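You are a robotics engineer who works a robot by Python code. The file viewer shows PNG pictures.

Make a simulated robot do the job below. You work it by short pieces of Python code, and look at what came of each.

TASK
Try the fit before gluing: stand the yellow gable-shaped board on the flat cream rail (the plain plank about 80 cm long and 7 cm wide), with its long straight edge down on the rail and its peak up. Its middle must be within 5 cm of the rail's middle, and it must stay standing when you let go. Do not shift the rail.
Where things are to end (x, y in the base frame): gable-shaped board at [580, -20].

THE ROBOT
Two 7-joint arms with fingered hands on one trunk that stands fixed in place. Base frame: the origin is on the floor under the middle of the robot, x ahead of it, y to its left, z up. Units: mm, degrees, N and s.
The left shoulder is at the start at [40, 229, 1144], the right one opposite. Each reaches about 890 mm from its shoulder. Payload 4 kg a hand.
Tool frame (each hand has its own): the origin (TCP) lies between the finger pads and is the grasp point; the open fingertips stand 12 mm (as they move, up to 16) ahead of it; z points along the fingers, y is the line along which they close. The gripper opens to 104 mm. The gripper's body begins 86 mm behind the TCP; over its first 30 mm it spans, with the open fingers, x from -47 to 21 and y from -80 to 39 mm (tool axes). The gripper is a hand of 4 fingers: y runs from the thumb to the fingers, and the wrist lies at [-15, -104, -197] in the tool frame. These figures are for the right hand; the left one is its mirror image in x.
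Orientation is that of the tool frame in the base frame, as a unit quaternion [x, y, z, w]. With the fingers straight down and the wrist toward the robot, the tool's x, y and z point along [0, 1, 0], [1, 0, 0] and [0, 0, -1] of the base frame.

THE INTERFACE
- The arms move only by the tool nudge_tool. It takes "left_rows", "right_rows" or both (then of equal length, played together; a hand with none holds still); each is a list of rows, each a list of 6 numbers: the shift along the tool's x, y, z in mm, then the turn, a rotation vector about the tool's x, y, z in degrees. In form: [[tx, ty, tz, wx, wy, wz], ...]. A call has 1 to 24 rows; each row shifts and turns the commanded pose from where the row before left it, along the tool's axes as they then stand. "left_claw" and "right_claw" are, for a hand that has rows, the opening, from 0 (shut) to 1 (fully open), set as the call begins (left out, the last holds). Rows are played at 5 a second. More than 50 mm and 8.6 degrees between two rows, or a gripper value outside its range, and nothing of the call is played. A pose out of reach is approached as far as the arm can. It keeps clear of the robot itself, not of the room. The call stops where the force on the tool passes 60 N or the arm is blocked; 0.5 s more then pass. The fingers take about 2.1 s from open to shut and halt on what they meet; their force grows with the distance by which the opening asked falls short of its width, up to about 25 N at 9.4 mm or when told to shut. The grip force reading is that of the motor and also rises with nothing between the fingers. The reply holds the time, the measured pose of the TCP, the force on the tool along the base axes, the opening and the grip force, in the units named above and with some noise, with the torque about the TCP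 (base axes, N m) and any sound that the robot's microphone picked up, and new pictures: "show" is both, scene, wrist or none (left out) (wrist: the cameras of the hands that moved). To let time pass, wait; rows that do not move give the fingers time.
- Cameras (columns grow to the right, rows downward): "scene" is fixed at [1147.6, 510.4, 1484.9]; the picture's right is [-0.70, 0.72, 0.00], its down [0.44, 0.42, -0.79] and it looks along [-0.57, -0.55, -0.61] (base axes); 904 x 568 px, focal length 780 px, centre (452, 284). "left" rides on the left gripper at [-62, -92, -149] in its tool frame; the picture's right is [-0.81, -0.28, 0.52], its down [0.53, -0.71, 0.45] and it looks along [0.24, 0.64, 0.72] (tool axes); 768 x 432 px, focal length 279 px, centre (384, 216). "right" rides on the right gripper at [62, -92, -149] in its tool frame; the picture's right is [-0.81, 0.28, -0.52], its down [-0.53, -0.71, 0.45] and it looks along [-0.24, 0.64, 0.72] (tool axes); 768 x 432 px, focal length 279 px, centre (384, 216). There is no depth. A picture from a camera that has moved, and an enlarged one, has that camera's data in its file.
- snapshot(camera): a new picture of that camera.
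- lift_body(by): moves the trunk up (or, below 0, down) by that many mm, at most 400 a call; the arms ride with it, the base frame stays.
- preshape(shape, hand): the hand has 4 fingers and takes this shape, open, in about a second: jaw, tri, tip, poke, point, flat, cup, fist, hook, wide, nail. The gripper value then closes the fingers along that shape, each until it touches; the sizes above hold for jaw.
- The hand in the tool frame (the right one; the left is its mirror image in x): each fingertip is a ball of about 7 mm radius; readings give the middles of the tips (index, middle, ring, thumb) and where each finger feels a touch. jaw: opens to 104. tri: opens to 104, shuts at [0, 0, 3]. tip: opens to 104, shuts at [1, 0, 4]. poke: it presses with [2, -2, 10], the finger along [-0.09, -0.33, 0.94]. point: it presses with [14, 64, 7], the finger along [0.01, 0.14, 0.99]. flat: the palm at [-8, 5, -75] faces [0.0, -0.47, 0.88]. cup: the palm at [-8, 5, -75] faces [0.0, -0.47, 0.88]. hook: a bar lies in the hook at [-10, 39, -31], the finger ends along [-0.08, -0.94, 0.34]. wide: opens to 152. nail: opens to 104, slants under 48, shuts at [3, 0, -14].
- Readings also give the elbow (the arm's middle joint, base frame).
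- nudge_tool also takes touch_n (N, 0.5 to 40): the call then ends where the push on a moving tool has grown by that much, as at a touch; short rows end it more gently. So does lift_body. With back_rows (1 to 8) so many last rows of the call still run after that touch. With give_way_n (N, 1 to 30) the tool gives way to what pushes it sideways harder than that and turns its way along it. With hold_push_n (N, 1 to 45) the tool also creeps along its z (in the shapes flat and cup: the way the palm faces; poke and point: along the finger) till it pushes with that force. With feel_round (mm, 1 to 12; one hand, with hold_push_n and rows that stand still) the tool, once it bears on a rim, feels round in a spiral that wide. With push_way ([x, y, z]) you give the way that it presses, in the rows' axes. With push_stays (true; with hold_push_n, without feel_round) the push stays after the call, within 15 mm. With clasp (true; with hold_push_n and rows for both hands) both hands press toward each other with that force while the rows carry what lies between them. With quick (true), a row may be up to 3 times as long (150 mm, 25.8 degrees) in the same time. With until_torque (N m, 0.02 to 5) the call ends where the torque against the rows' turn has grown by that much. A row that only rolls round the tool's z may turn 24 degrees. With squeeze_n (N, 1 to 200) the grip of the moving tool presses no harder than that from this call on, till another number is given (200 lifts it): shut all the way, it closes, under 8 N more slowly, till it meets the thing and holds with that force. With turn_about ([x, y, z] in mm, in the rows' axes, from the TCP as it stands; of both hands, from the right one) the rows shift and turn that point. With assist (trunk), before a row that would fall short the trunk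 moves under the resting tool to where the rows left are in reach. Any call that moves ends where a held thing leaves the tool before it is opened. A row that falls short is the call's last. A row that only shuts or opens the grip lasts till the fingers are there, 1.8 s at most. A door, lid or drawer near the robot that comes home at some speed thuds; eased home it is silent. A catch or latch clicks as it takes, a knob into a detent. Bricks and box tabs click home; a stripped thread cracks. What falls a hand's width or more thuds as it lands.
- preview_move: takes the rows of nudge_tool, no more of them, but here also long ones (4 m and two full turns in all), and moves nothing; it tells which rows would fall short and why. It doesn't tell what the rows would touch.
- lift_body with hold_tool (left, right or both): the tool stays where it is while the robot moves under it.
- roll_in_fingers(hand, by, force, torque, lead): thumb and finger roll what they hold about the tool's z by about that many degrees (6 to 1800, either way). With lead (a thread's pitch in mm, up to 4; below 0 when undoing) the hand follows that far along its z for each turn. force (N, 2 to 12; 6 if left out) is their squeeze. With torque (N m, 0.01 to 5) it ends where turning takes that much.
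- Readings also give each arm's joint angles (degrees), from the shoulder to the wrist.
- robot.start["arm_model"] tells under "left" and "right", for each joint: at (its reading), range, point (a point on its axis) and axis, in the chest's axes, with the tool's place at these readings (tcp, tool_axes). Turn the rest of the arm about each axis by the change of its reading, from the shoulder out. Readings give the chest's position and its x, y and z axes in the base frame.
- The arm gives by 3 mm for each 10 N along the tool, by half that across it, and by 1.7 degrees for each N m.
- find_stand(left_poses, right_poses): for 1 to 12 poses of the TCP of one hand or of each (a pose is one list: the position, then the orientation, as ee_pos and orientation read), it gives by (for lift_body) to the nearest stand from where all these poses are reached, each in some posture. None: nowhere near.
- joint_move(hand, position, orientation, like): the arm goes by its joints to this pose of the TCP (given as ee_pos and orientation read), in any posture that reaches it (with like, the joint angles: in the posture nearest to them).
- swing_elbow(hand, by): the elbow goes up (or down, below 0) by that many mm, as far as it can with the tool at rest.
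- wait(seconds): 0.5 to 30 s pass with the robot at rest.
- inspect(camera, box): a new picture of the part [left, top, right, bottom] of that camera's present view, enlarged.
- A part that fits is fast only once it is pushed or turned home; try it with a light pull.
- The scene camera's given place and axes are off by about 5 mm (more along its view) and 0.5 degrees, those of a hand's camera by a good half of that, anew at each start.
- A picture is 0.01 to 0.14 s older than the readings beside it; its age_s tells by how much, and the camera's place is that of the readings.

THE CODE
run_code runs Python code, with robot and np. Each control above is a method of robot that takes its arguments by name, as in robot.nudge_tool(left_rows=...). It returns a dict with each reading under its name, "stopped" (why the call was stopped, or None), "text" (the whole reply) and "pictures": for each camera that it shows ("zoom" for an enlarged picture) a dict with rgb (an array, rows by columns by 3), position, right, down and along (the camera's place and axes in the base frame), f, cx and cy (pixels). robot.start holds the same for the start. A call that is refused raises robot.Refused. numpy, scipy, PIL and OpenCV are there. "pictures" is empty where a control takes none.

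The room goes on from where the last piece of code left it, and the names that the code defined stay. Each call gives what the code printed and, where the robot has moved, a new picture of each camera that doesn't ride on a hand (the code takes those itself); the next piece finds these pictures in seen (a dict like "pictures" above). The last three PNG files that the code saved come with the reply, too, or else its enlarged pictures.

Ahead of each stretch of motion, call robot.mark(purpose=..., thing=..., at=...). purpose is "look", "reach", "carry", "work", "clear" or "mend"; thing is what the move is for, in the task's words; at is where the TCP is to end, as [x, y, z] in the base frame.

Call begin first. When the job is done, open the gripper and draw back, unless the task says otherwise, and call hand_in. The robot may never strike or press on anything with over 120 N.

Request:
begin()

```text
The code runs in /workdir/runs/start0.
time: 0.0
left_ee_pos: [475.3, 209.3, 1065.1]
left_orientation: [0.707, 0.708, 0.0, -0.001]
left_force: [-0.1, 0.3, 0.9]
left_torque: [0.03, -0.02, 0.01]
left_gripper_width: 103.6
left_grip_force: 0.0
left_shape: jaw
left_fingertips: [[-5.8, 57.5, 3.0], [11.6, 58.9, 4.3], [27.8, 60.0, 0.3], [0.2, -59.6, 2.0]]
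left_joint angles: [80.0, 53.4, -53.1, 129.7, 66.7, -103.2, 64.4]
left_elbow: [263.6, 489.7, 1123.8]
right_ee_pos: [514.9, -218.9, 1024.8]
right_orientation: [0.708, 0.707, -0.001, 0.001]
right_force: [-0.1, -0.4, 0.9]
right_torque: [-0.01, 0.02, 0.0]
right_gripper_width: 103.9
right_grip_force: 0.1
right_shape: jaw
right_fingertips: [[5.9, 58.2, 2.7], [-10.8, 58.6, 4.5], [-27.9, 59.3, -0.2], [0.7, -59.3, 1.2]]
right_joint angles: [63.3, 47.2, -40.8, 124.0, 54.0, -104.8, 53.5]
right_elbow: [271.8, -468.2, 1054.8]
trunk travel left (down, up): [-350.0, 157.0]
chest position: [16.2, 0.4, 1143.5]
chest axes: [[0.9999, -0.0002, -0.0136], [0.0002, 1.0, 0.0], [0.0136, 0.0, 0.9999]]
at 0 s; pictures: scene
```

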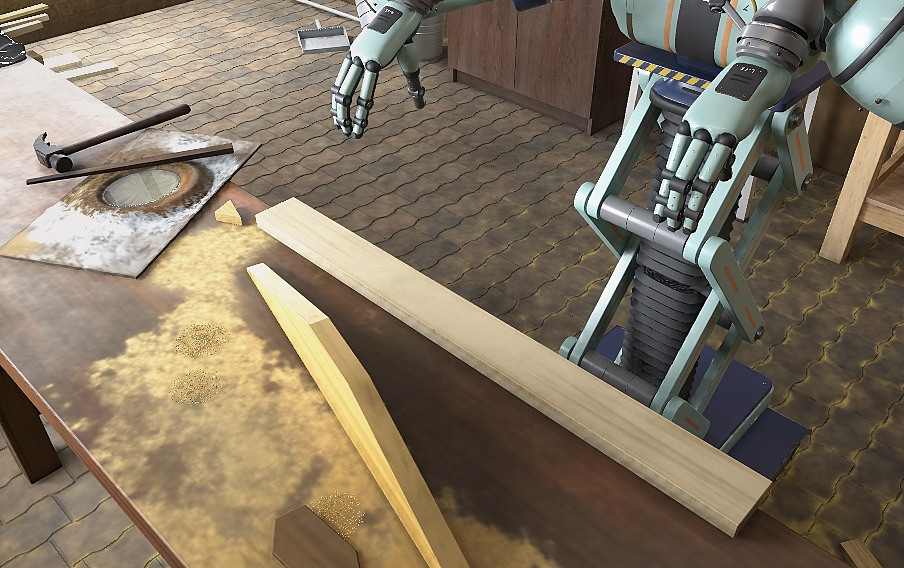

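```python
import numpy as np
from PIL import Image
print(robot.start.keys())
print(robot.start['arm_model'])
sc = robot.start['pictures']['scene']
print({k:v for k,v in sc.items() if k!='rgb'})
L = robot.snapshot(camera='left'); R = robot.snapshot(camera='right')
for n,r in (('left',L),('right',R)):
    p=r['pictures'][n]
    print({k:v for k,v in p.items() if k!='rgb'})
    Image.fromarray(p['rgb']).resize((1536,864),Image.LANCZOS).save(f'{n}0.png')
Image.fromarray(sc['rgb']).resize((1808,1136),Image.LANCZOS).save('scene0.png')
```

```text
dict_keys(['stopped', 'text', 'time', 'left_ee_pos', 'left_orientation', 'left_force', 'left_torque', 'left_gripper_width', 'left_grip_force', 'left_shape', 'left_fingertips', 'left_joint angles', 'left_elbow', 'right_ee_pos', 'right_orientation', 'right_force', 'right_torque', 'right_gripper_width', 'right_grip_force', 'right_shape', 'right_fingertips', 'right_joint angles', 'right_elbow', 'trunk travel left (down, up)', 'chest position', 'chest axes', 'pictures', 'arm_model'])
{'left': {'at': [80.05, 53.45, -53.08, 129.65, 66.7, -103.2, 64.44], 'range': [[-66.0, 170.0], [-23.0, 147.0], [-147.0, 147.0], [2.0, 144.0], [-164.0, 164.0], [-115.0, 115.0], [-172.0, 172.0]], 'point': [[24.5, 157.9, 0.7], [24.5, 228.9, 0.7], [85.3, 311.9, -9.1], [249.3, 491.2, -17.1], [296.0, 412.0, 34.4], [336.1, 223.4, 128.5], [370.4, 223.5, 85.4]], 'axis': [[0.0, -1.0, 0.0], [0.1595, 0.0, 0.9872], [-0.588, -0.8033, 0.095], [0.3488, -0.3577, -0.8662], [-0.1867, 0.8792, -0.4383], [-0.7055, -0.4305, -0.563], [-0.623, -0.0021, 0.7823]], 'slides': [False, False, False, False, False, False, False], 'tcp': [445.8, 208.9, -66.0], 'tool_axes': [[-0.0004, 1.0, 0.0024], [0.9996, 0.0003, 0.0267], [0.0267, 0.0024, -0.9996]]}, 'right': {'at': [63.26, 47.23, -40.78, 124.03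, 53.99, -104.84, 53.5], 'range': [[-66.0, 170.0], [-23.0, 147.0], [-147.0, 147.0], [2.0, 144.0], [-164.0, 164.0], [-115.0, 115.0], [-172.0, 172.0]], 'point': [[24.5, -157.9, 0.7], [24.5, -228.9, 0.7], [87.6, -304.8, -30.0], [258.0, -468.3, -87.4], [315.7, -400.7, -30.7], [378.0, -233.7, 88.7], [412.2, -233.8, 45.7]], 'axis': [[0.0, -1.0, 0.0], [-0.4378, 0.0, -0.8991], [0.6105, -0.7341, -0.2973], [-0.2138, -0.5141, 0.8306], [0.2903, 0.7784, 0.5566], [0.6288, -0.5936, 0.5023], [0.623, -0.002, -0.7823]], 'slides': [False, False, False, False, False, False, False], 'tcp': [487.7, -219.2, -105.7], 'tool_axes': [[0.0, 1.0, -0.0026], [0.9996, 0.0001, 0.0267], [0.0267, -0.0026, -0.9996]]}}
{'position': array([1147.6,  510.4, 1484.9]), 'right': array([-0.6954,  0.7186,  0.    ]), 'down': array([ 0.4377,  0.4236, -0.793 ]), 'along': array([-0.5699, -0.5515, -0.6092]), 'f': 780.3, 'cx': 452.0, 'cy': 284.0, 'age_s': 0.033}
{'position': array([ 381.8,  145. , 1213.8]), 'right': array([-0.2751, -0.8099, -0.518 ]), 'down': array([-0.7139,  0.533 , -0.4541]), 'along': array([ 0.6439,  0.2449, -0.7248]), 'f': 279.1, 'cx': 384.0, 'cy': 216.0, 'age_s': 0.034}
{'position': array([ 423.4, -157.4, 1172.4]), 'right': array([ 0.2756, -0.8094,  0.5186]), 'down': array([-0.7131, -0.5339, -0.4542]), 'along': array([ 0.6445, -0.2447, -0.7244]), 'f': 279.1, 'cx': 384.0, 'cy': 216.0, 'age_s': 0.05}
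at 0 s; pictures: left0.png, right0.png, scene0.png
```

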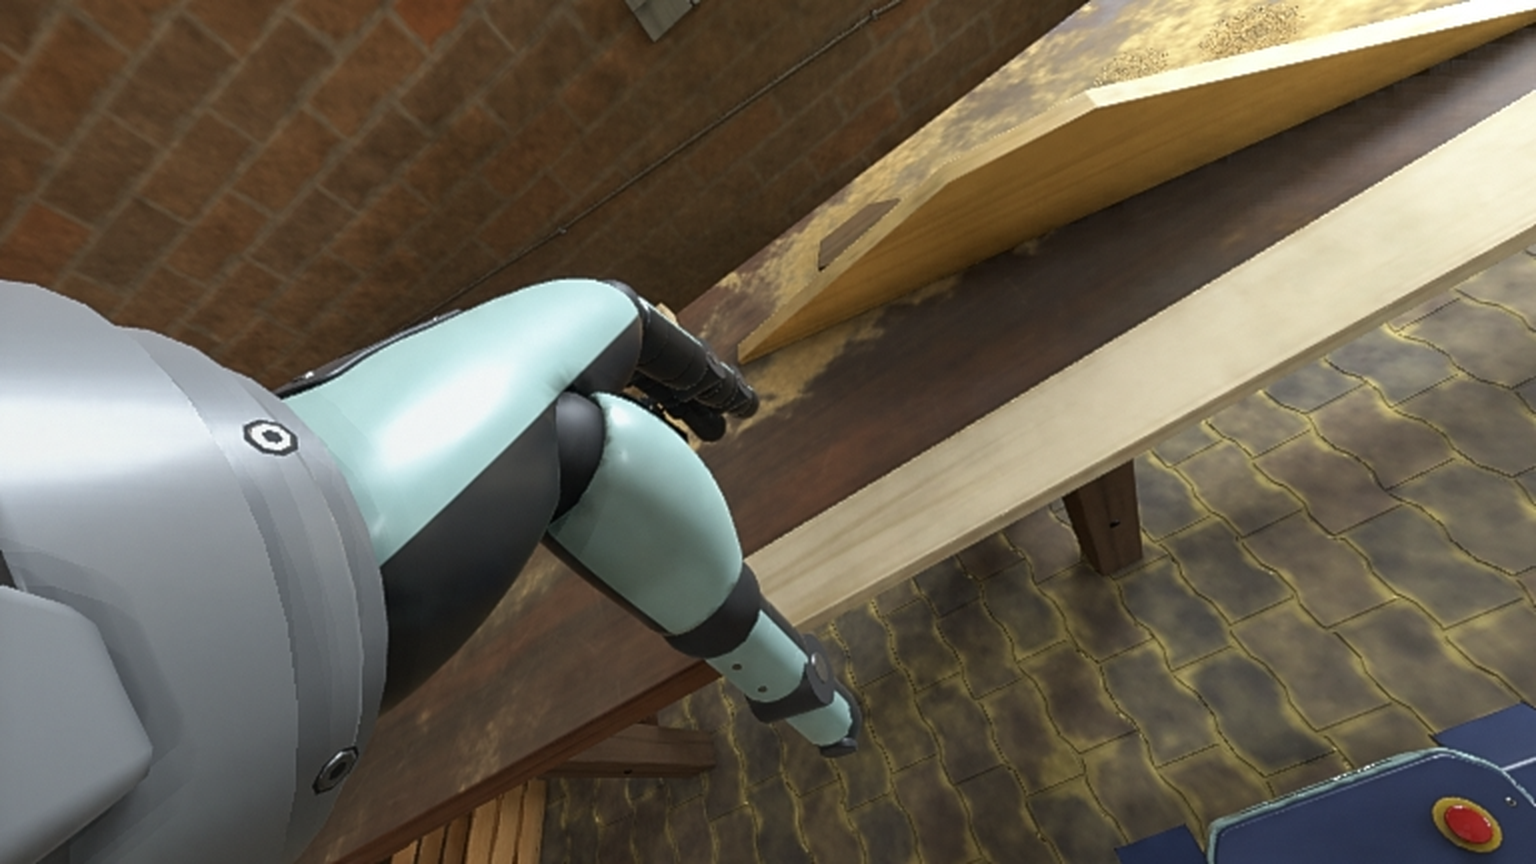

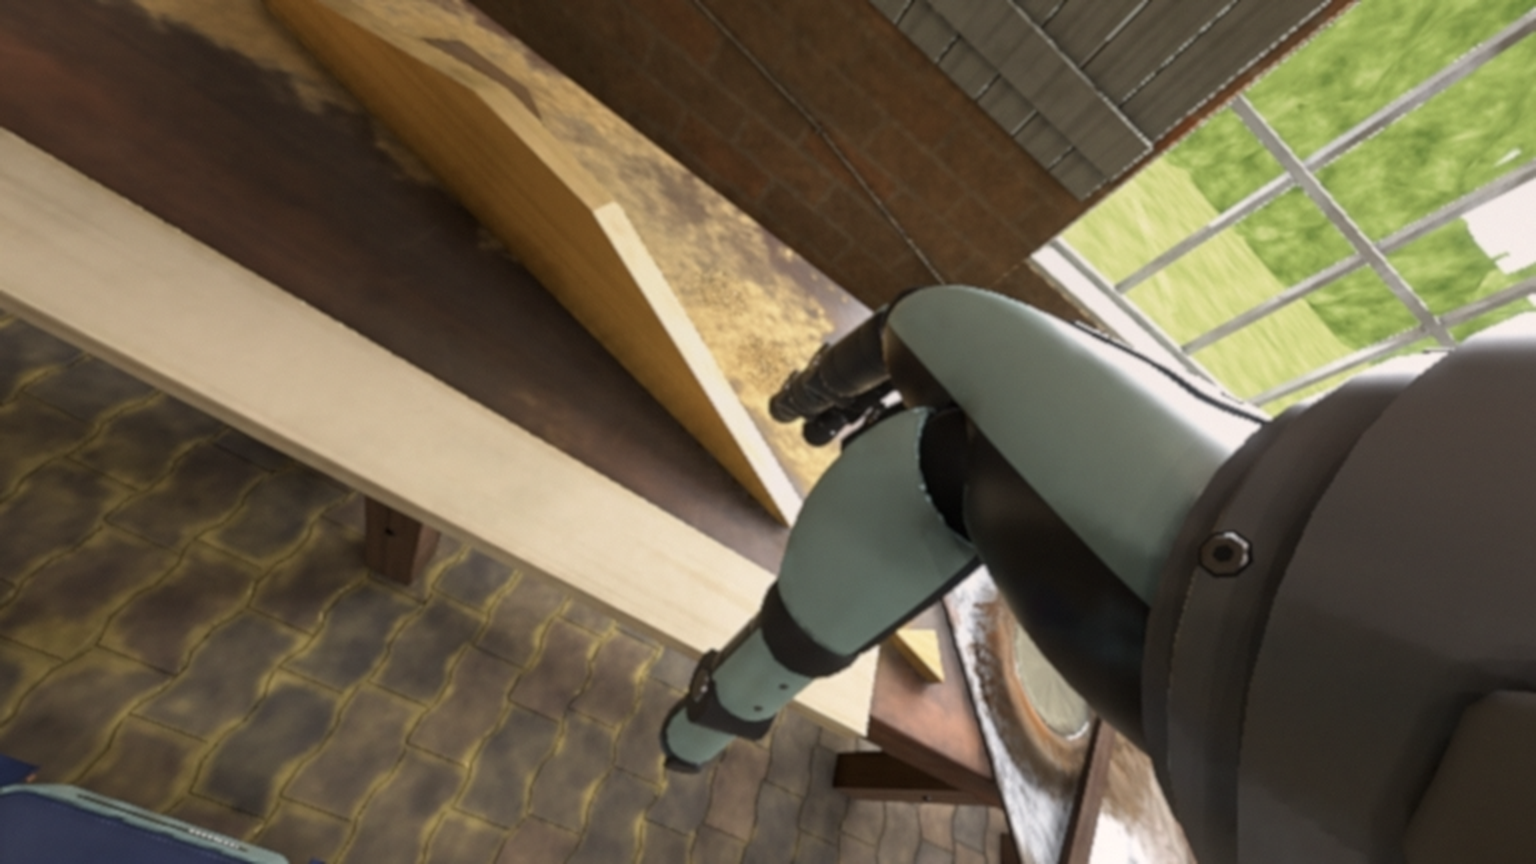

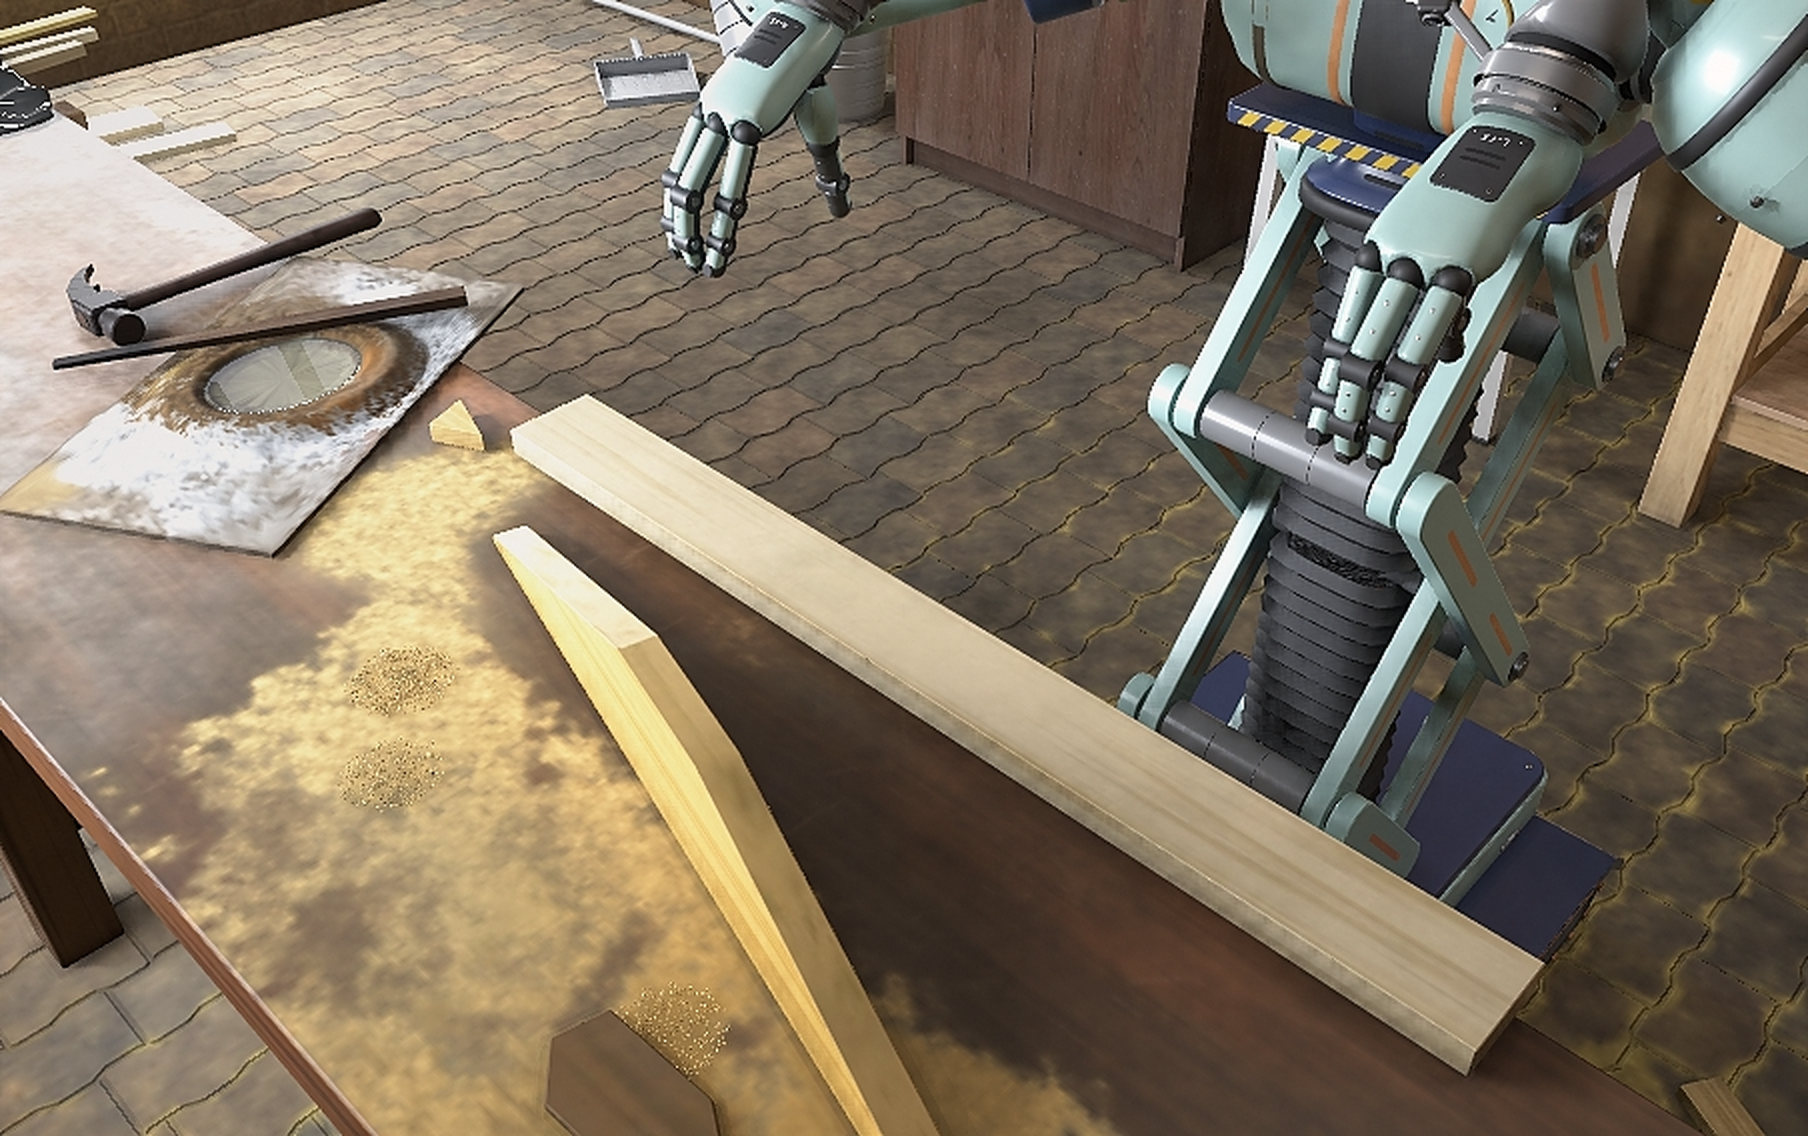

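```python
cams={'scene':sc,'left':L['pictures']['left'],'right':R['pictures']['right']}
def zoom(cam,box,name):
    r=robot.inspect(camera=cam,box=box)
    p=r['pictures']['zoom']
    Image.fromarray(p['rgb']).save(name+'.png')
    print(name,p['rgb'].shape,{k:v for k,v in p.items() if k!='rgb'})
    return p
z1=zoom('scene',[220,180,400,360],'z1')
z2=zoom('scene',[290,300,500,568],'z2')
z3=zoom('scene',[680,440,820,560],'z3')
```

```text
z1 (568, 904, 3) {'position': array([1147.6,  510.4, 1484.9]), 'right': array([-0.6954,  0.7186,  0.    ]), 'down': array([ 0.4377,  0.4236, -0.793 ]), 'along': array([-0.5699, -0.5515, -0.6092]), 'f': 2462.2, 'cx': 900.1, 'cy': 328.2, 'age_s': 0.033}
z2 (568, 904, 3) {'position': array([1147.6,  510.4, 1484.9]), 'right': array([-0.6954,  0.7186,  0.    ]), 'down': array([ 0.4377,  0.4236, -0.793 ]), 'along': array([-0.5699, -0.5515, -0.6092]), 'f': 1653.7, 'cx': 572.8, 'cy': -33.9, 'age_s': 0.033}
z3 (568, 904, 3) {'position': array([1147.6,  510.4, 1484.9]), 'right': array([-0.6954,  0.7186,  0.    ]), 'down': array([ 0.4377,  0.4236, -0.793 ]), 'along': array([-0.5699, -0.5515, -0.6092]), 'f': 3693.3, 'cx': -958.5, 'cy': -738.4, 'age_s': 0.033}
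at 0 s; pictures: z1.png, z2.png, z3.png
```

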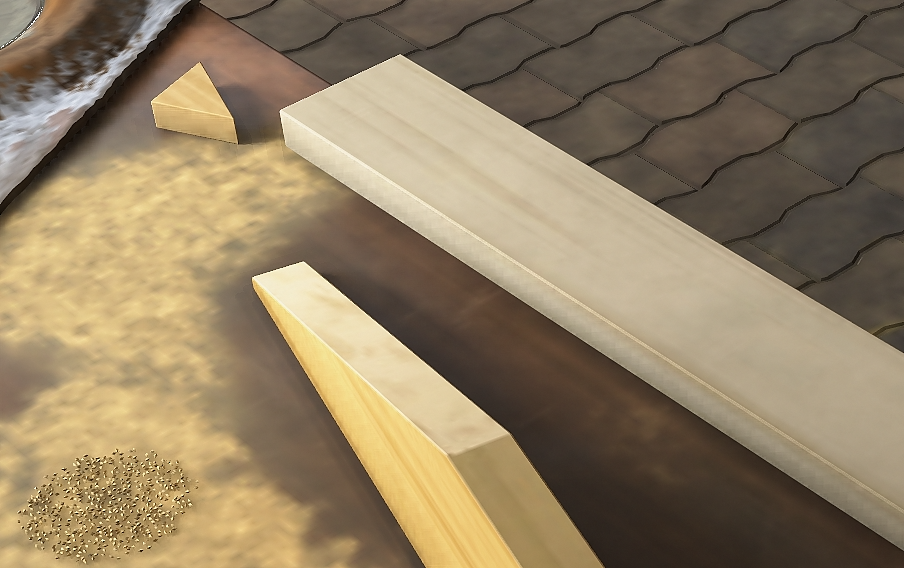

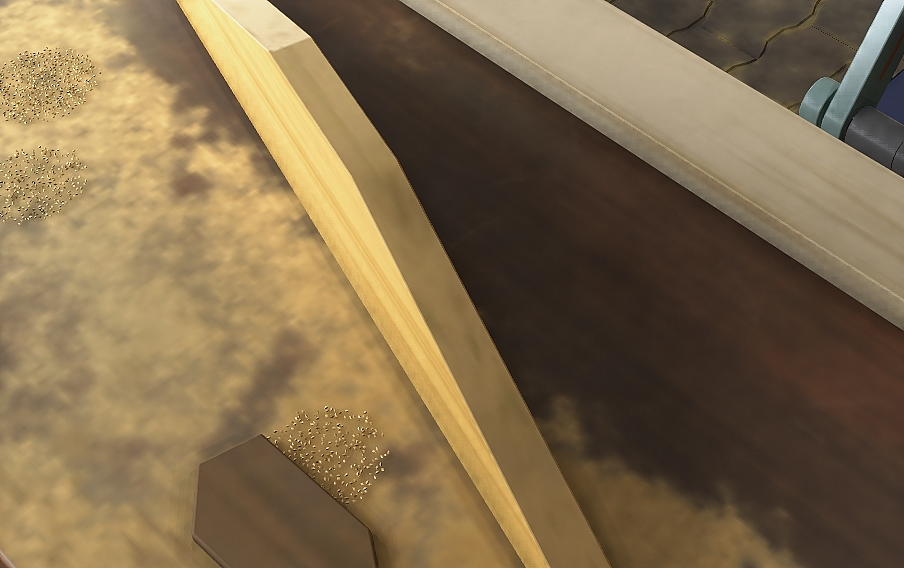

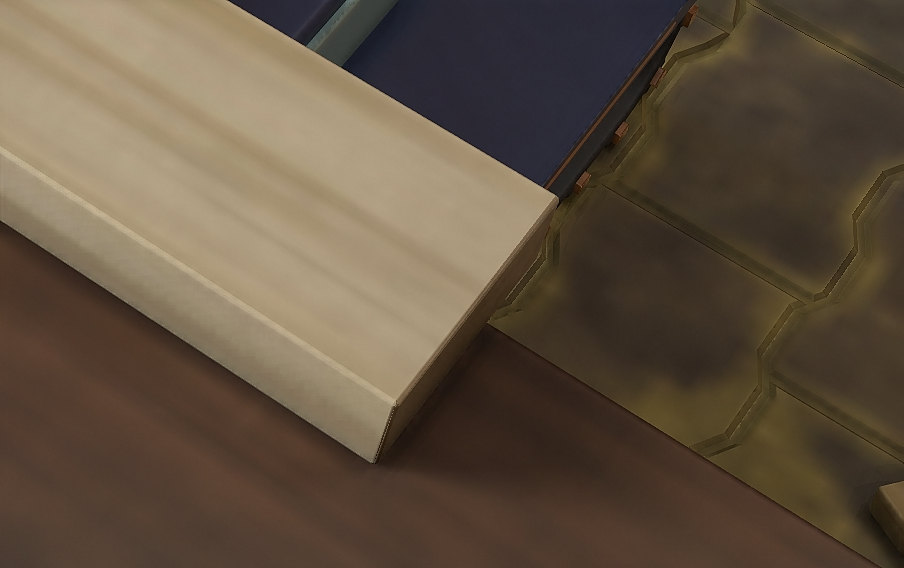

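```python
z4=zoom('left',[350,20,600,200],'z4')
z5=zoom('right',[200,20,450,280],'z5')
z6=zoom('right',[330,230,520,400],'z6')
```

```text
z4 (432, 768, 3) {'position': array([ 381.8,  145. , 1213.8]), 'right': array([-0.2751, -0.8099, -0.518 ]), 'down': array([-0.7139,  0.533 , -0.4541]), 'along': array([ 0.6439,  0.2449, -0.7248]), 'f': 669.7, 'cx': 165.6, 'cy': 470.4, 'age_s': 0.034}
z5 (432, 768, 3) {'position': array([ 423.4, -157.4, 1172.4]), 'right': array([ 0.2756, -0.8094,  0.5186]), 'down': array([-0.7131, -0.5339, -0.4542]), 'along': array([ 0.6445, -0.2447, -0.7244]), 'f': 463.7, 'cx': 482.0, 'cy': 325.7, 'age_s': 0.05}
z6 (432, 768, 3) {'position': array([ 423.4, -157.4, 1172.4]), 'right': array([ 0.2756, -0.8094,  0.5186]), 'down': array([-0.7131, -0.5339, -0.4542]), 'along': array([ 0.6445, -0.2447, -0.7244]), 'f': 709.1, 'cx': 279.8, 'cy': -35.6, 'age_s': 0.05}
at 0 s; pictures: z4.png, z5.png, z6.png
```

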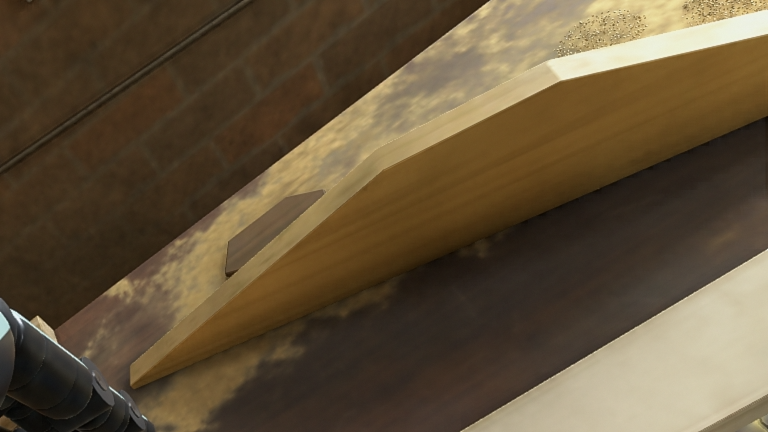

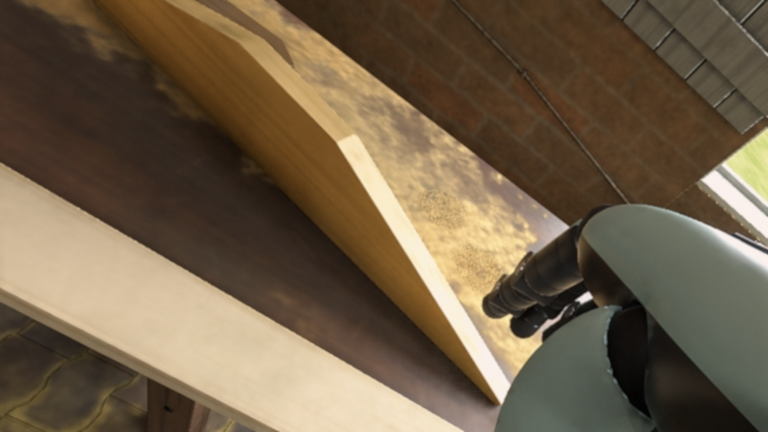

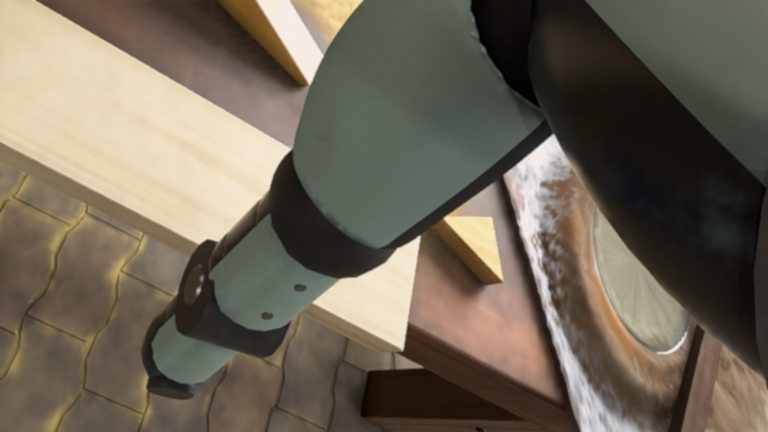

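```python
def ray(c,u,v):
    d=c['along']+c['right']*(u-c['cx'])/c['f']+c['down']*(v-c['cy'])/c['f']
    return np.array(c['position'],float),d/np.linalg.norm(d)
def tri(*obs):
    A=np.zeros((3,3));b=np.zeros(3);rs=[ray(*o) for o in obs]
    for p,d in rs:
        M=np.eye(3)-np.outer(d,d);A+=M;b+=M@p
    x=np.linalg.solve(A,b)
    return x,[round(float(np.linalg.norm(np.cross(x-p,d))),1) for p,d in rs]
def onz(c,u,v,z):
    p,d=ray(c,u,v);return p+d*(z-p[2])/d[2]
def proj(c,X):
    X=np.asarray(X,float)-c['position'];w=X@c['along']
    return np.stack([c['cx']+c['f']*(X@c['right'])/w,c['cy']+c['f']*(X@c['down'])/w],-1)
np.set_printoptions(precision=1,suppress=True)
print('P1n',tri((z1,511,434),(z4,560,80),(z5,338,143)))
print('P1f',tri((z1,452,456),(z4,547,62),(z5,356,135)))
print('P2n',tri((z2,399,163),(z4,383,169),(z5,240,45)))
print('P2f',tri((z2,358,186),(z4,374,151),(z5,256,38)))
print('Rend n',tri((z1,303,262),(z6,307,82)))
print('rail corner near right top',tri((z1,401,54),(z6,404,349)))
print('wedge', tri((z1,152,102),(z6,492,217)), tri((z1,201,62),(z6,501,280)))
for z in (780,790,800,810,820,830):
    pts=[onz(z1,401,54,z),onz(z1,281,110,z),onz(z3,557,197,z),onz(z3,396,403,z)]
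    print(z,np.array(pts).round(0).tolist(),np.mean(pts,0),np.linalg.norm(pts[0]-pts[2]),np.linalg.norm(pts[0]-pts[1]))
```

```text
P1n (array([747. , -75.2, 901.8]), [1.0, 0.9, 1.7])
P1f (array([769.3, -81.2, 901.5]), [1.2, 1.2, 1.9])
P2n (array([777.2,  30.5, 900.9]), [1.3, 2.7, 2.1])
P2f (array([799.8,  27.5, 900.1]), [2.6, 4.6, 4.7])
Rend n (array([ 674.5, -329.3,  811.5]), [3.3, 3.3])
rail corner near right top (array([ 544.9, -425.6,  827.1]), [2.5, 2.5])
wedge (array([ 653.7, -487.9,  819.6]), [2.8, 2.8]) (array([ 615.9, -500.4,  820.4]), [3.6, 3.6])
780 [[501.0, -497.0, 780.0], [580.0, -496.0, 780.0], [500.0, 380.0, 780.0], [579.0, 381.0, 780.0]] [539.9 -58.  780. ] 877.3251818657037 78.98573120064756
790 [[510.0, -483.0, 790.0], [588.0, -482.0, 790.0], [509.0, 382.0, 790.0], [587.0, 383.0, 790.0]] [548.5 -49.9 790. ] 864.8790876414776 77.86520727951483
800 [[520.0, -468.0, 800.0], [596.0, -468.0, 800.0], [518.0, 384.0, 800.0], [595.0, 384.0, 800.0]] [557.2 -41.9 800. ] 852.4329934172513 76.7446833583822
810 [[529.0, -454.0, 810.0], [604.0, -454.0, 810.0], [527.0, 386.0, 810.0], [603.0, 386.0, 810.0]] [565.8 -33.8 810. ] 839.9868991930251 75.62415943724946
820 [[538.0, -440.0, 820.0], [612.0, -439.0, 820.0], [537.0, 388.0, 820.0], [611.0, 388.0, 820.0]] [574.4 -25.7 820. ] 827.5408049687991 74.50363551611673
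830 [[547.0, -425.0, 830.0], [620.0, -425.0, 830.0], [546.0, 390.0, 830.0], [619.0, 390.0, 830.0]] [583.  -17.7 830. ] 815.0947107445728 73.38311159498387
at 0 s; pictures: none, as the robot has not moved
```

```python
for z in (798,803,808):
    print(z,'Lend near bottom',onz(z4,133,389,z),'bottom edge',onz(z4,768,117,z),onz(z4,450,253,z),' right cam',onz(z5,497,405,z),onz(z5,300,208,z),onz(z5,100,5,z))
    print('   scene far bottom edge',onz(z1,254,287,z),onz(z1,424,568,z),onz(z2,527,568,z), 'rail bottom',onz(z1,286,146,z),onz(z3,376,462,z))
for z in (808,812):
    print(z,'Rend top',onz(z1,303,262,z),onz(z1,252,278,z),'Lend',onz(z4,133,386,z),onz(z4,131,364,z))
print('rail in left cam', onz(cams['left'],372,279,827),onz(cams['left'],767,47,827))
print('rail in right cam', onz(cams['right'],0,64,827),onz(cams['right'],388,288,827), onz(cams['right'],0,146,827))
```

```text
798 Lend near bottom [861.9 286.7 798. ] bottom edge [ 719.8 -189.4  798. ] [777.5   3.1 798. ]  right cam [ 676.8 -330.1  798. ] [753.9 -61.3 798. ] [830.5 196.4 798. ]
   scene far bottom edge [ 692.6 -350.8  798. ] [ 754.5 -139.2  798. ] [848.2 191.2 798. ] rail bottom [ 612.5 -440.5  798. ] [609.7 388.2 798. ]
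803 Lend near bottom [856.1 285.  803. ] bottom edge [ 715.7 -185.4  803. ] [772.7   4.8 803. ]  right cam [ 673.4 -327.8  803. ] [749.5 -62.6 803. ] [825.1 191.6 803. ]
   scene far bottom edge [ 695.9 -344.5  803. ] [ 757.4 -134.5  803. ] [850.4 193.5 803. ] rail bottom [ 616.4 -433.5  803. ] [613.6 389.1 803. ]
808 Lend near bottom [850.4 283.3 808. ] bottom edge [ 711.7 -181.3  808. ] [768.    6.5 808. ]  right cam [ 670.  -325.5  808. ] [745.1 -63.9 808. ] [819.6 186.9 808. ]
   scene far bottom edge [ 699.2 -338.3  808. ] [ 760.2 -129.8  808. ] [852.6 195.8 808. ] rail bottom [ 620.3 -426.6  808. ] [617.5 390.  808. ]
808 Rend top [ 672.  -338.4  808. ] [ 695.8 -344.9  808. ] Lend [853.9 282.2 808. ] [882. 276. 808.]
812 Rend top [ 674.8 -333.4  812. ] [ 698.5 -339.8  812. ] Lend [849.2 280.8 812. ] [877.1 274.7 812. ]
rail in left cam [619.4 337.2 827. ] [ 614.6 -251.3  827. ]
rail in right cam [613. 179. 827.] [ 615.7 -320.6  827. ] [539.3 104.2 827. ]
at 0 s; pictures: none, as the robot has not moved
```

```python
from scipy.spatial.transform import Rotation as Rot, Slerp
def toolR(yaw,tilt):
    # yaw: heading of the closing line; tilt: fingers lean away from the robot
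    a=np.radians(yaw);t=np.radians(tilt)
    n=np.array([np.cos(a),np.sin(a),0]);up=np.array([0,0,1.])
    y=n*np.cos(t)+up*np.sin(t); z=n*np.sin(t)-up*np.cos(t); x=np.cross(y,z)
    return Rot.from_matrix(np.stack([x,y,z],1))
def rows_from(p0,R0,poses):
    rows=[];p=np.array(p0,float);R=R0
    for q,Q in poses:
        rows.append([*R.inv().apply(np.array(q)-p),*(R.inv()*Q).as_rotvec(degrees=True)])
        p=np.array(q,float);R=Q
    return [[float(v) for v in r] for r in rows]
s=robot.start
pR=np.array(s['right_ee_pos']);RR=Rot.from_quat(s['right_orientation'])
pL=np.array(s['left_ee_pos']);RL=Rot.from_quat(s['left_orientation'])
for tilt in (0,5,8,12,16):
    Q=toolR(-16,tilt)
    poses=[([765,-26,940],Q),([773,-26,875],Q),([773,-26,925],Q),([580,-20,925],toolR(0,tilt)),([580,-20,895],toolR(0,tilt))]
    print('tilt',tilt)
    print(' R',robot.preview_move(right_rows=rows_from(pR,RR,poses))['text'])
    print(' L',robot.preview_move(left_rows=rows_from(pL,RL,poses))['text'])
    print(' stand',robot.find_stand(right_poses=[[*map(float,p),*map(float,q.as_quat())] for p,q in poses])['text'])
```

```text
tilt 0
 R right hand would fall short: row 2 (row 2: the arm is stretched; short by 11.0 mm and 0.0 degrees; another posture of the arm reaches the last pose; with assist the robot looks for a place from which the rows are in reach)
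right fingertips at the last pose, as now bent (base frame): [[637.0, -14.0, 892.0], [638.0, -31.0, 891.0], [638.0, -48.0, 895.0], [520.0, -20.0, 893.0]]
 L left hand would fall short: row 2, 3 (row 2: the arm is stretched; short by 43.0 mm and 0.0 degrees; another posture of the arm reaches the last pose; with assist the robot looks for a place from which the rows are in reach)
left fingertips at the last pose, as now bent (base frame): [[636.0, -26.0, 893.0], [637.0, -9.0, 892.0], [638.0, 8.0, 896.0], [519.0, -20.0, 893.0]]
 stand by: None
tilt 5
 R every row is in reach
right fingertips at the last pose, as now bent (base frame): [[637.0, -14.0, 897.0], [638.0, -31.0, 896.0], [638.0, -48.0, 900.0], [520.0, -20.0, 888.0]]
 L every row is in reach
left fingertips at the last pose, as now bent (base frame): [[636.0, -26.0, 898.0], [637.0, -9.0, 897.0], [638.0, 8.0, 901.0], [520.0, -20.0, 888.0]]
 stand by: None
tilt 8
 R every row is in reach
right fingertips at the last pose, as now bent (base frame): [[637.0, -14.0, 900.0], [638.0, -31.0, 899.0], [637.0, -48.0, 903.0], [521.0, -20.0, 885.0]]
 L every row is in reach
left fingertips at the last pose, as now bent (base frame): [[636.0, -26.0, 901.0], [637.0, -9.0, 900.0], [637.0, 8.0, 904.0], [520.0, -20.0, 885.0]]
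 stand by: None
tilt 12
 R every row is in reach
right fingertips at the last pose, as now bent (base frame): [[636.0, -14.0, 904.0], [637.0, -31.0, 904.0], [637.0, -48.0, 907.0], [522.0, -20.0, 881.0]]
 L every row is in reach
left fingertips at the last pose, as now bent (base frame): [[635.0, -26.0, 905.0], [637.0, -9.0, 904.0], [637.0, 8.0, 908.0], [521.0, -20.0, 881.0]]
 stand by: None
tilt 16
 R every row is in reach
right fingertips at the last pose, as now bent (base frame): [[635.0, -14.0, 908.0], [637.0, -31.0, 908.0], [636.0, -48.0, 912.0], [523.0, -20.0, 877.0]]
 L every row is in reach
left fingertips at the last pose, as now bent (base frame): [[635.0, -26.0, 909.0], [636.0, -9.0, 908.0], [636.0, 8.0, 912.0], [522.0, -20.0, 877.0]]
 stand by: -100.0
at 0 s; pictures: scene
```

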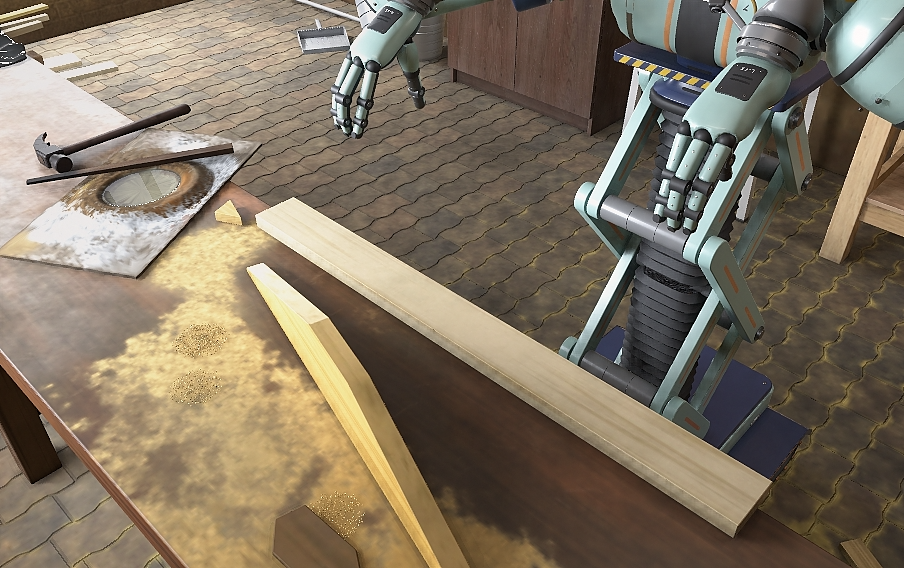

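```python
def bez(P,t):
    P=[np.array(p,float) for p in P]
    while len(P)>1: P=[(1-t)*a+t*b for a,b in zip(P[:-1],P[1:])]
    return P[0]
def curve(P,R0,R1,n,rot_span=(0,1)):
    ts=np.linspace(0,1,400);pts=np.array([bez(P,t) for t in ts])
    sl=np.r_[0,np.cumsum(np.linalg.norm(np.diff(pts,axis=0),axis=1))];sl/=sl[-1]
    S=Slerp([0,1],Rot.concatenate([R0,R1]));out=[]
    for i in range(1,n+1):
        u=i/n;e=0.75*(3*u*u-2*u**3)+0.25*u
        p=bez(P,np.interp(e,sl,ts))
        r=np.clip((e-rot_span[0])/(rot_span[1]-rot_span[0]),0,1)
        out.append((p,S(r)))
    return out
cmd={'p':pR.copy(),'R':RR}
def go(poses,**kw):
    rows=rows_from(cmd['p'],cmd['R'],poses)
    r=robot.nudge_tool(right_rows=rows,**kw)
    if r['stopped'] is None:
        cmd['p']=np.array(poses[-1][0],float);cmd['R']=poses[-1][1]
    print('\n'.join(l for l in r['text'].split('\n') if not l.startswith('left')))
    return r
TILT=10
Qg=toolR(-16,TILT)
hover=np.array([773,-26,938.])
poses=curve([pR,[640,-120,1020],[765,-30,1000],hover],RR,Qg,12,(0,0.9))
rows=rows_from(pR,RR,poses)
print(np.array(rows)); print(robot.preview_move(right_rows=rows)['text'])
robot.mark(purpose='reach',thing='yellow gable-shaped board',at=[773,-26,874])
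r=go(poses,right_claw=0.7,show='both')
h1=r['pictures']['right'];s1=r['pictures']['scene']
Image.fromarray(h1['rgb']).resize((1536,864),Image.LANCZOS).save('h1.png')
z7=zoom('scene',[250,170,490,410],'z7')
```

```text
[[ 7.7  9.7  0.4 -0.4 -0.   0.6]
 [13.5 16.7  0.9 -0.7 -0.1  1.1]
 [18.3 22.1  1.8 -0.9 -0.1  1.5]
 [22.3 25.7  3.1 -1.1 -0.1  1.7]
 [25.4 27.7  4.9 -1.2 -0.1  1.9]
 [27.3 27.9  7.  -1.3 -0.2  2. ]
 [27.9 26.5  9.5 -1.3 -0.2  2. ]
 [27.  23.6 12.2 -1.2 -0.1  1.9]
 [24.  19.1 15.1 -1.1 -0.1  1.7]
 [18.5 12.9 17.7 -0.9 -0.1  1.4]
 [10.2  5.4 18.   0.   0.   0. ]
 [ 2.7  0.4 12.1  0.   0.   0. ]]
every row is in reach
right fingertips at the last pose, as now bent (base frame): [[829.0, -36.0, 945.0], [825.0, -53.0, 945.0], [820.0, -69.0, 949.0], [716.0, -10.0, 926.0]]
time: 3.5
right_ee_pos: [774.9, -25.1, 937.4]
right_orientation: [0.794, 0.601, 0.052, 0.07]
right_force: [0.5, -0.8, 0.0]
right_torque: [0.0, 0.02, -0.02]
right_gripper_width: 71.4
right_grip_force: 0.0
right_shape: jaw
right_fingertips: [[6.2, 43.3, 4.0], [-11.1, 42.5, 4.6], [-26.7, 43.9, -0.1], [0.0, -44.4, 2.9]]
right_joint angles: [77.5, 0.2, -65.2, 49.7, 22.7, -75.6, 62.0]
right_elbow: [374.6, -202.6, 1081.1]
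right joints allow a turn about the tool's z of: [20.0, -70.0]
trunk travel left (down, up): [-350.0, 157.0]
chest position: [16.4, 0.4, 1143.6]
chest axes: [[0.9999, -0.0001, -0.0137], [0.0001, 1.0, 0.0], [0.0137, 0.0, 0.9999]]
z7 (568, 904, 3) {'position': array([1147.6,  510.4, 1484.9]), 'right': array([-0.7,  0.7,  0. ]), 'down': array([ 0.4,  0.4, -0.8]), 'along': array([-0.6, -0.6, -0.6]), 'f': 1846.7, 'cx': 646.1, 'cy': 269.8, 'age_s': 0.021}
at 4 s; pictures: scene, h1.png, z7.png
```

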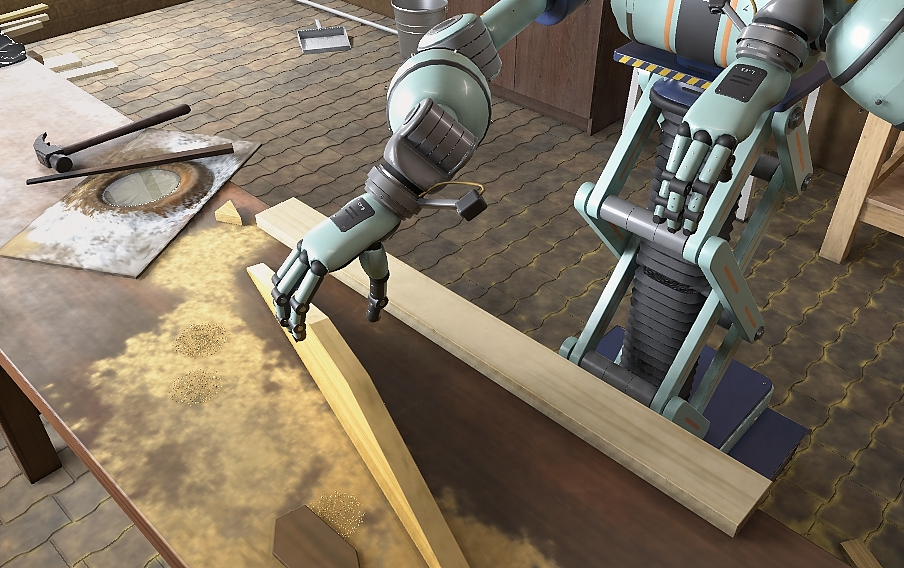

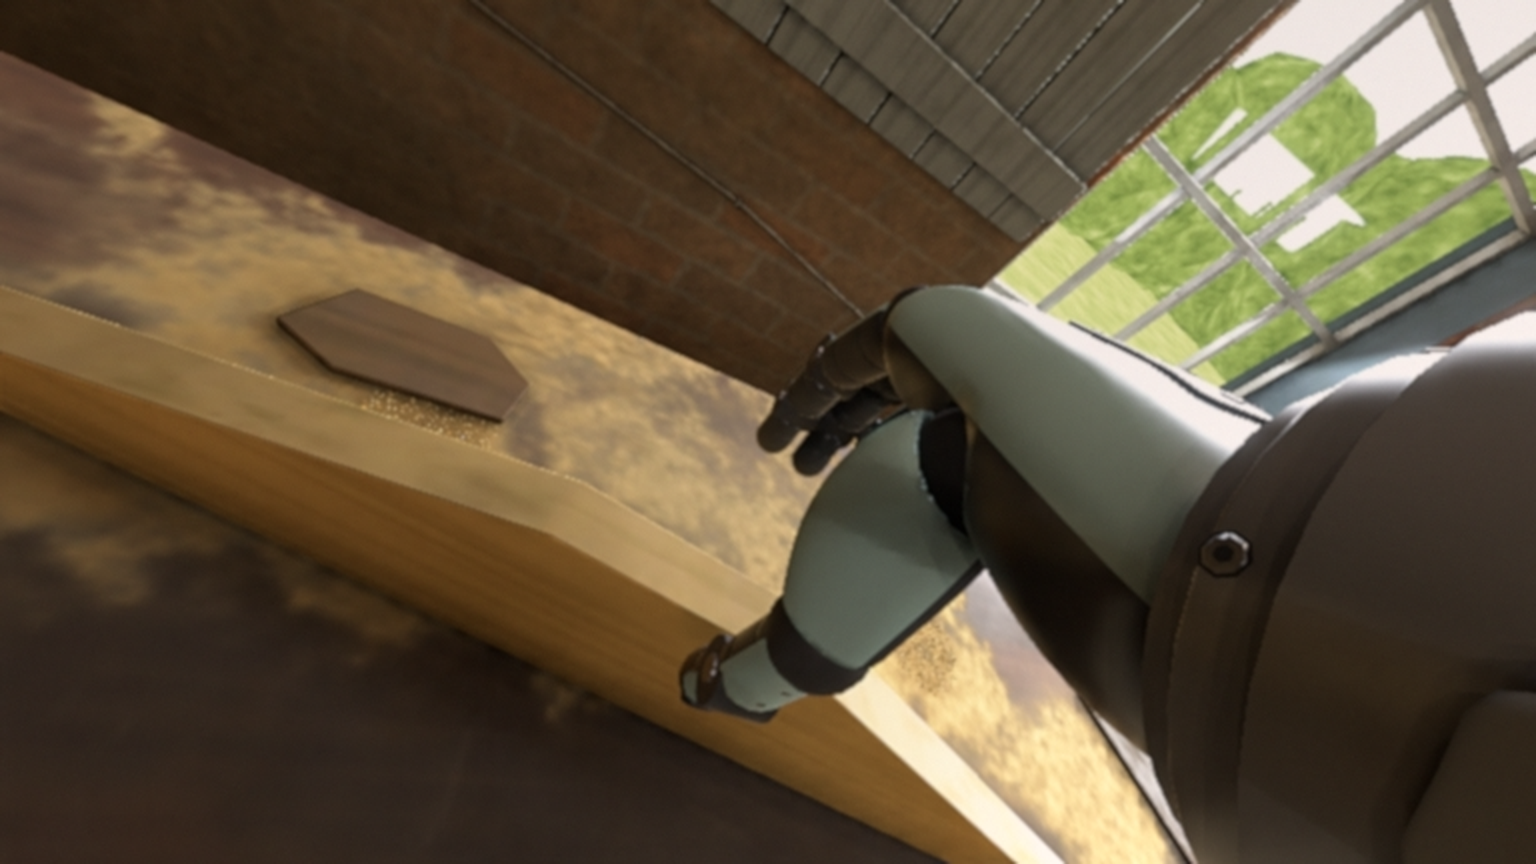

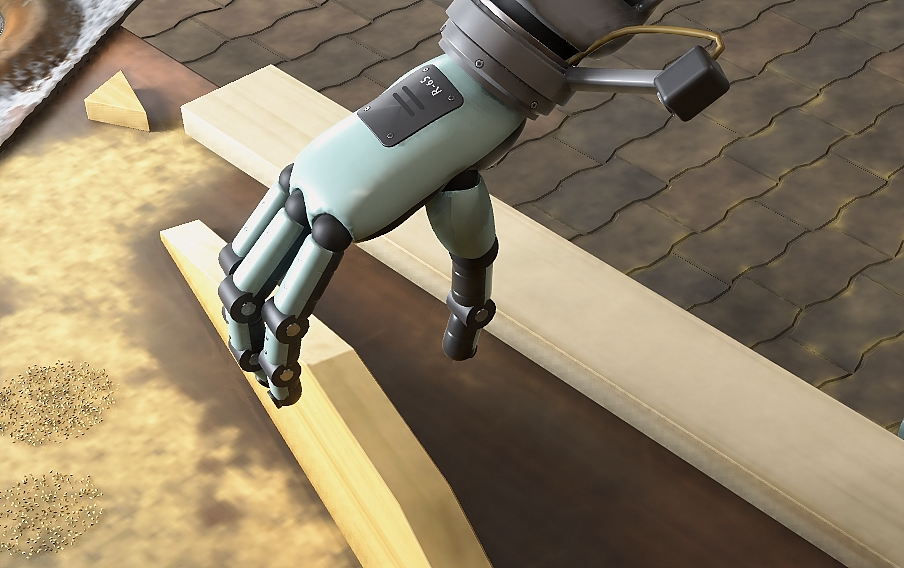

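```python
H=lambda u,v,z: onz(h1,u/2,v/2,z)
n=np.array([np.cos(np.radians(16)),-np.sin(np.radians(16)),0]);t=np.array([-n[1],n[0],0]);C=np.array([773,-26,0.])
def nt(p): return np.array([(p-C)@n,(p-C)@t,p[2]])
for z in (898,901,904):
    print(z,'P2n',nt(H(549,533,z)),'P2f',nt(H(583,481,z)),'near edge',nt(H(725,630,z)),'far edge',nt(H(778,597,z)),'P1f',nt(H(880,679,z)))
for z in (802,806):
    print(z,'bottom',nt(H(0,410,z)),nt(H(500,651,z)),nt(H(945,862,z)))
print('P2n tri',tri((z2,399,163),(z4,383,169),(z5,240,45),(h1,549/2,533/2)), nt(tri((z2,399,163),(z4,383,169),(z5,240,45),(h1,549/2,533/2))[0]))
print('P2f tri',nt(tri((z2,358,186),(z4,374,151),(h1,583/2,481/2))[0]))
print('P2n tri hand+scene',nt(tri((z2,399,163),(h1,549/2,533/2))[0]))
# check scene cam by the fingertips
pm=np.array(r['right_ee_pos']);Rm=Rot.from_quat(r['right_orientation'])
tips=pm+Rm.apply(np.array(r['right_fingertips']))
print(tips,proj(z7,tips),proj(h1,tips)*2)
print((Rm.inv()*Qg).as_rotvec(degrees=True))
```

```text
898 P2n [-11.4  58.  898. ] P2f [ 13.5  57.7 898. ] near edge [-11.8 -11.6 898. ] far edge [ 12.2 -30.  898. ] P1f [  2.3 -83.6 898. ]
901 P2n [-13.2  58.1 901. ] P2f [ 11.2  57.8 901. ] near edge [-13.6 -10.3 901. ] far edge [  9.9 -28.3 901. ] P1f [  0.2 -81.  901. ]
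904 P2n [-15.1  58.1 904. ] P2f [  8.9  57.9 904. ] near edge [-15.5  -9.  904. ] far edge [  7.6 -26.7 904. ] P1f [ -2.  -78.4 904. ]
802 bottom [-12.1 237.3 802. ] [-12.8  46.6 802. ] [ -12.2 -216.6  802. ]
806 bottom [-13.7 234.7 806. ] [-14.4  46.8 806. ] [ -13.7 -212.4  806. ]
P2n tri (array([777.2,  31.3, 900.6]), [0.9, 3.4, 1.5, 2.1]) [-11.7  56.2 900.6]
P2f tri [ 13.4  57.1 899.1]
P2n tri hand+scene [-11.6  57.3 899.9]
[[818.3 -30.9 941. ]
 [812.9 -47.4 940.3]
 [809.2 -62.5 945.2]
 [733.3 -13.4 926.8]] [[284.7 400.6]
 [272.2 379.1]
 [257.2 351.9]
 [457.6 353.8]] [[777.1 433. ]
 [811.8 459.1]
 [851.4 472.2]
 [713.8 667.8]]
[0.  0.  0.3]
at 4 s; pictures: none, as the robot has not moved
```

```python
cmd['p']=pm.copy()
grasp=C+n*(-1.0)+t*3+np.array([0,0,872.])
robot.mark(purpose='reach',thing='yellow gable-shaped board',at=[float(v) for v in grasp.round(0)])
r=go(curve([cmd['p'],grasp],Qg,Qg,5),right_claw=0.55)
print(nt(np.array(r['right_ee_pos'])))
if r['stopped'] is None and abs(nt(np.array(r['right_ee_pos']))[0]+1)<3.5:
    r=go([(cmd['p'],Qg)],right_claw=0.0,show='both')
    h2=r['pictures']['right']
    Image.fromarray(h2['rgb']).resize((1536,864),Image.LANCZOS).save('h2.png')
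z8=zoom('scene',[250,200,490,440],'z8')
```

```text
time: 5.0
right_ee_pos: [770.5, -24.8, 872.3]
right_orientation: [0.795, 0.6, 0.052, 0.071]
right_force: [-0.4, -0.1, -1.2]
right_torque: [0.0, 0.0, 0.01]
right_gripper_width: 57.2
right_grip_force: 0.1
right_shape: jaw
right_fingertips: [[5.9, 36.4, 4.5], [-11.1, 36.1, 4.6], [-26.9, 35.5, -0.3], [0.4, -35.9, 2.9]]
right_joint angles: [79.3, 1.2, -84.4, 47.1, 33.5, -66.9, 72.7]
right_elbow: [380.7, -211.0, 1086.8]
right joints allow a turn about the tool's z of: [10.0, -60.0]
trunk travel left (down, up): [-350.0, 157.0]
chest position: [16.6, 0.5, 1143.1]
chest axes: [[0.9999, -0.0001, -0.0139], [0.0001, 1.0, -0.0001], [0.0139, 0.0001, 0.9999]]
[ -2.7   0.5 872.3]
time: 7.1
right_ee_pos: [770.2, -24.8, 871.9]
right_orientation: [0.795, 0.6, 0.052, 0.07]
right_force: [0.5, -0.7, -0.3]
right_mean force: [0.44, -0.25, 0.18]
right_torque: [-0.01, 0.02, -0.01]
right_gripper_width: 24.6
right_grip_force: 25.4
right_shape: jaw
right_fingertips: [[5.2, 22.4, 3.9], [-10.6, 22.4, 4.1], [-26.9, 22.8, 0.4], [0.3, -14.6, 2.7]]
right_touch: [[5.7, 16.5, 2.4], [-10.7, 17.2, 2.8], [-26.5, 18.1, -0.5], [0.6, -9.0, 4.0]]
right_joint angles: [79.2, 1.1, -84.3, 47.0, 33.5, -66.9, 72.5]
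right_elbow: [378.6, -203.8, 1080.7]
right joints allow a turn about the tool's z of: [10.0, -60.0]
trunk travel left (down, up): [-350.0, 157.0]
chest position: [16.5, 0.4, 1143.4]
chest axes: [[0.9999, -0.0001, -0.0139], [0.0001, 1.0, 0.0], [0.0139, 0.0, 0.9999]]
z8 (568, 904, 3) {'position': array([1147.6,  510.4, 1484.9]), 'right': array([-0.7,  0.7,  0. ]), 'down': array([ 0.4,  0.4, -0.8]), 'along': array([-0.6, -0.6, -0.6]), 'f': 1846.7, 'cx': 646.1, 'cy': 198.8, 'age_s': 0.036}
at 7 s; pictures: scene, h2.png, z8.png
```

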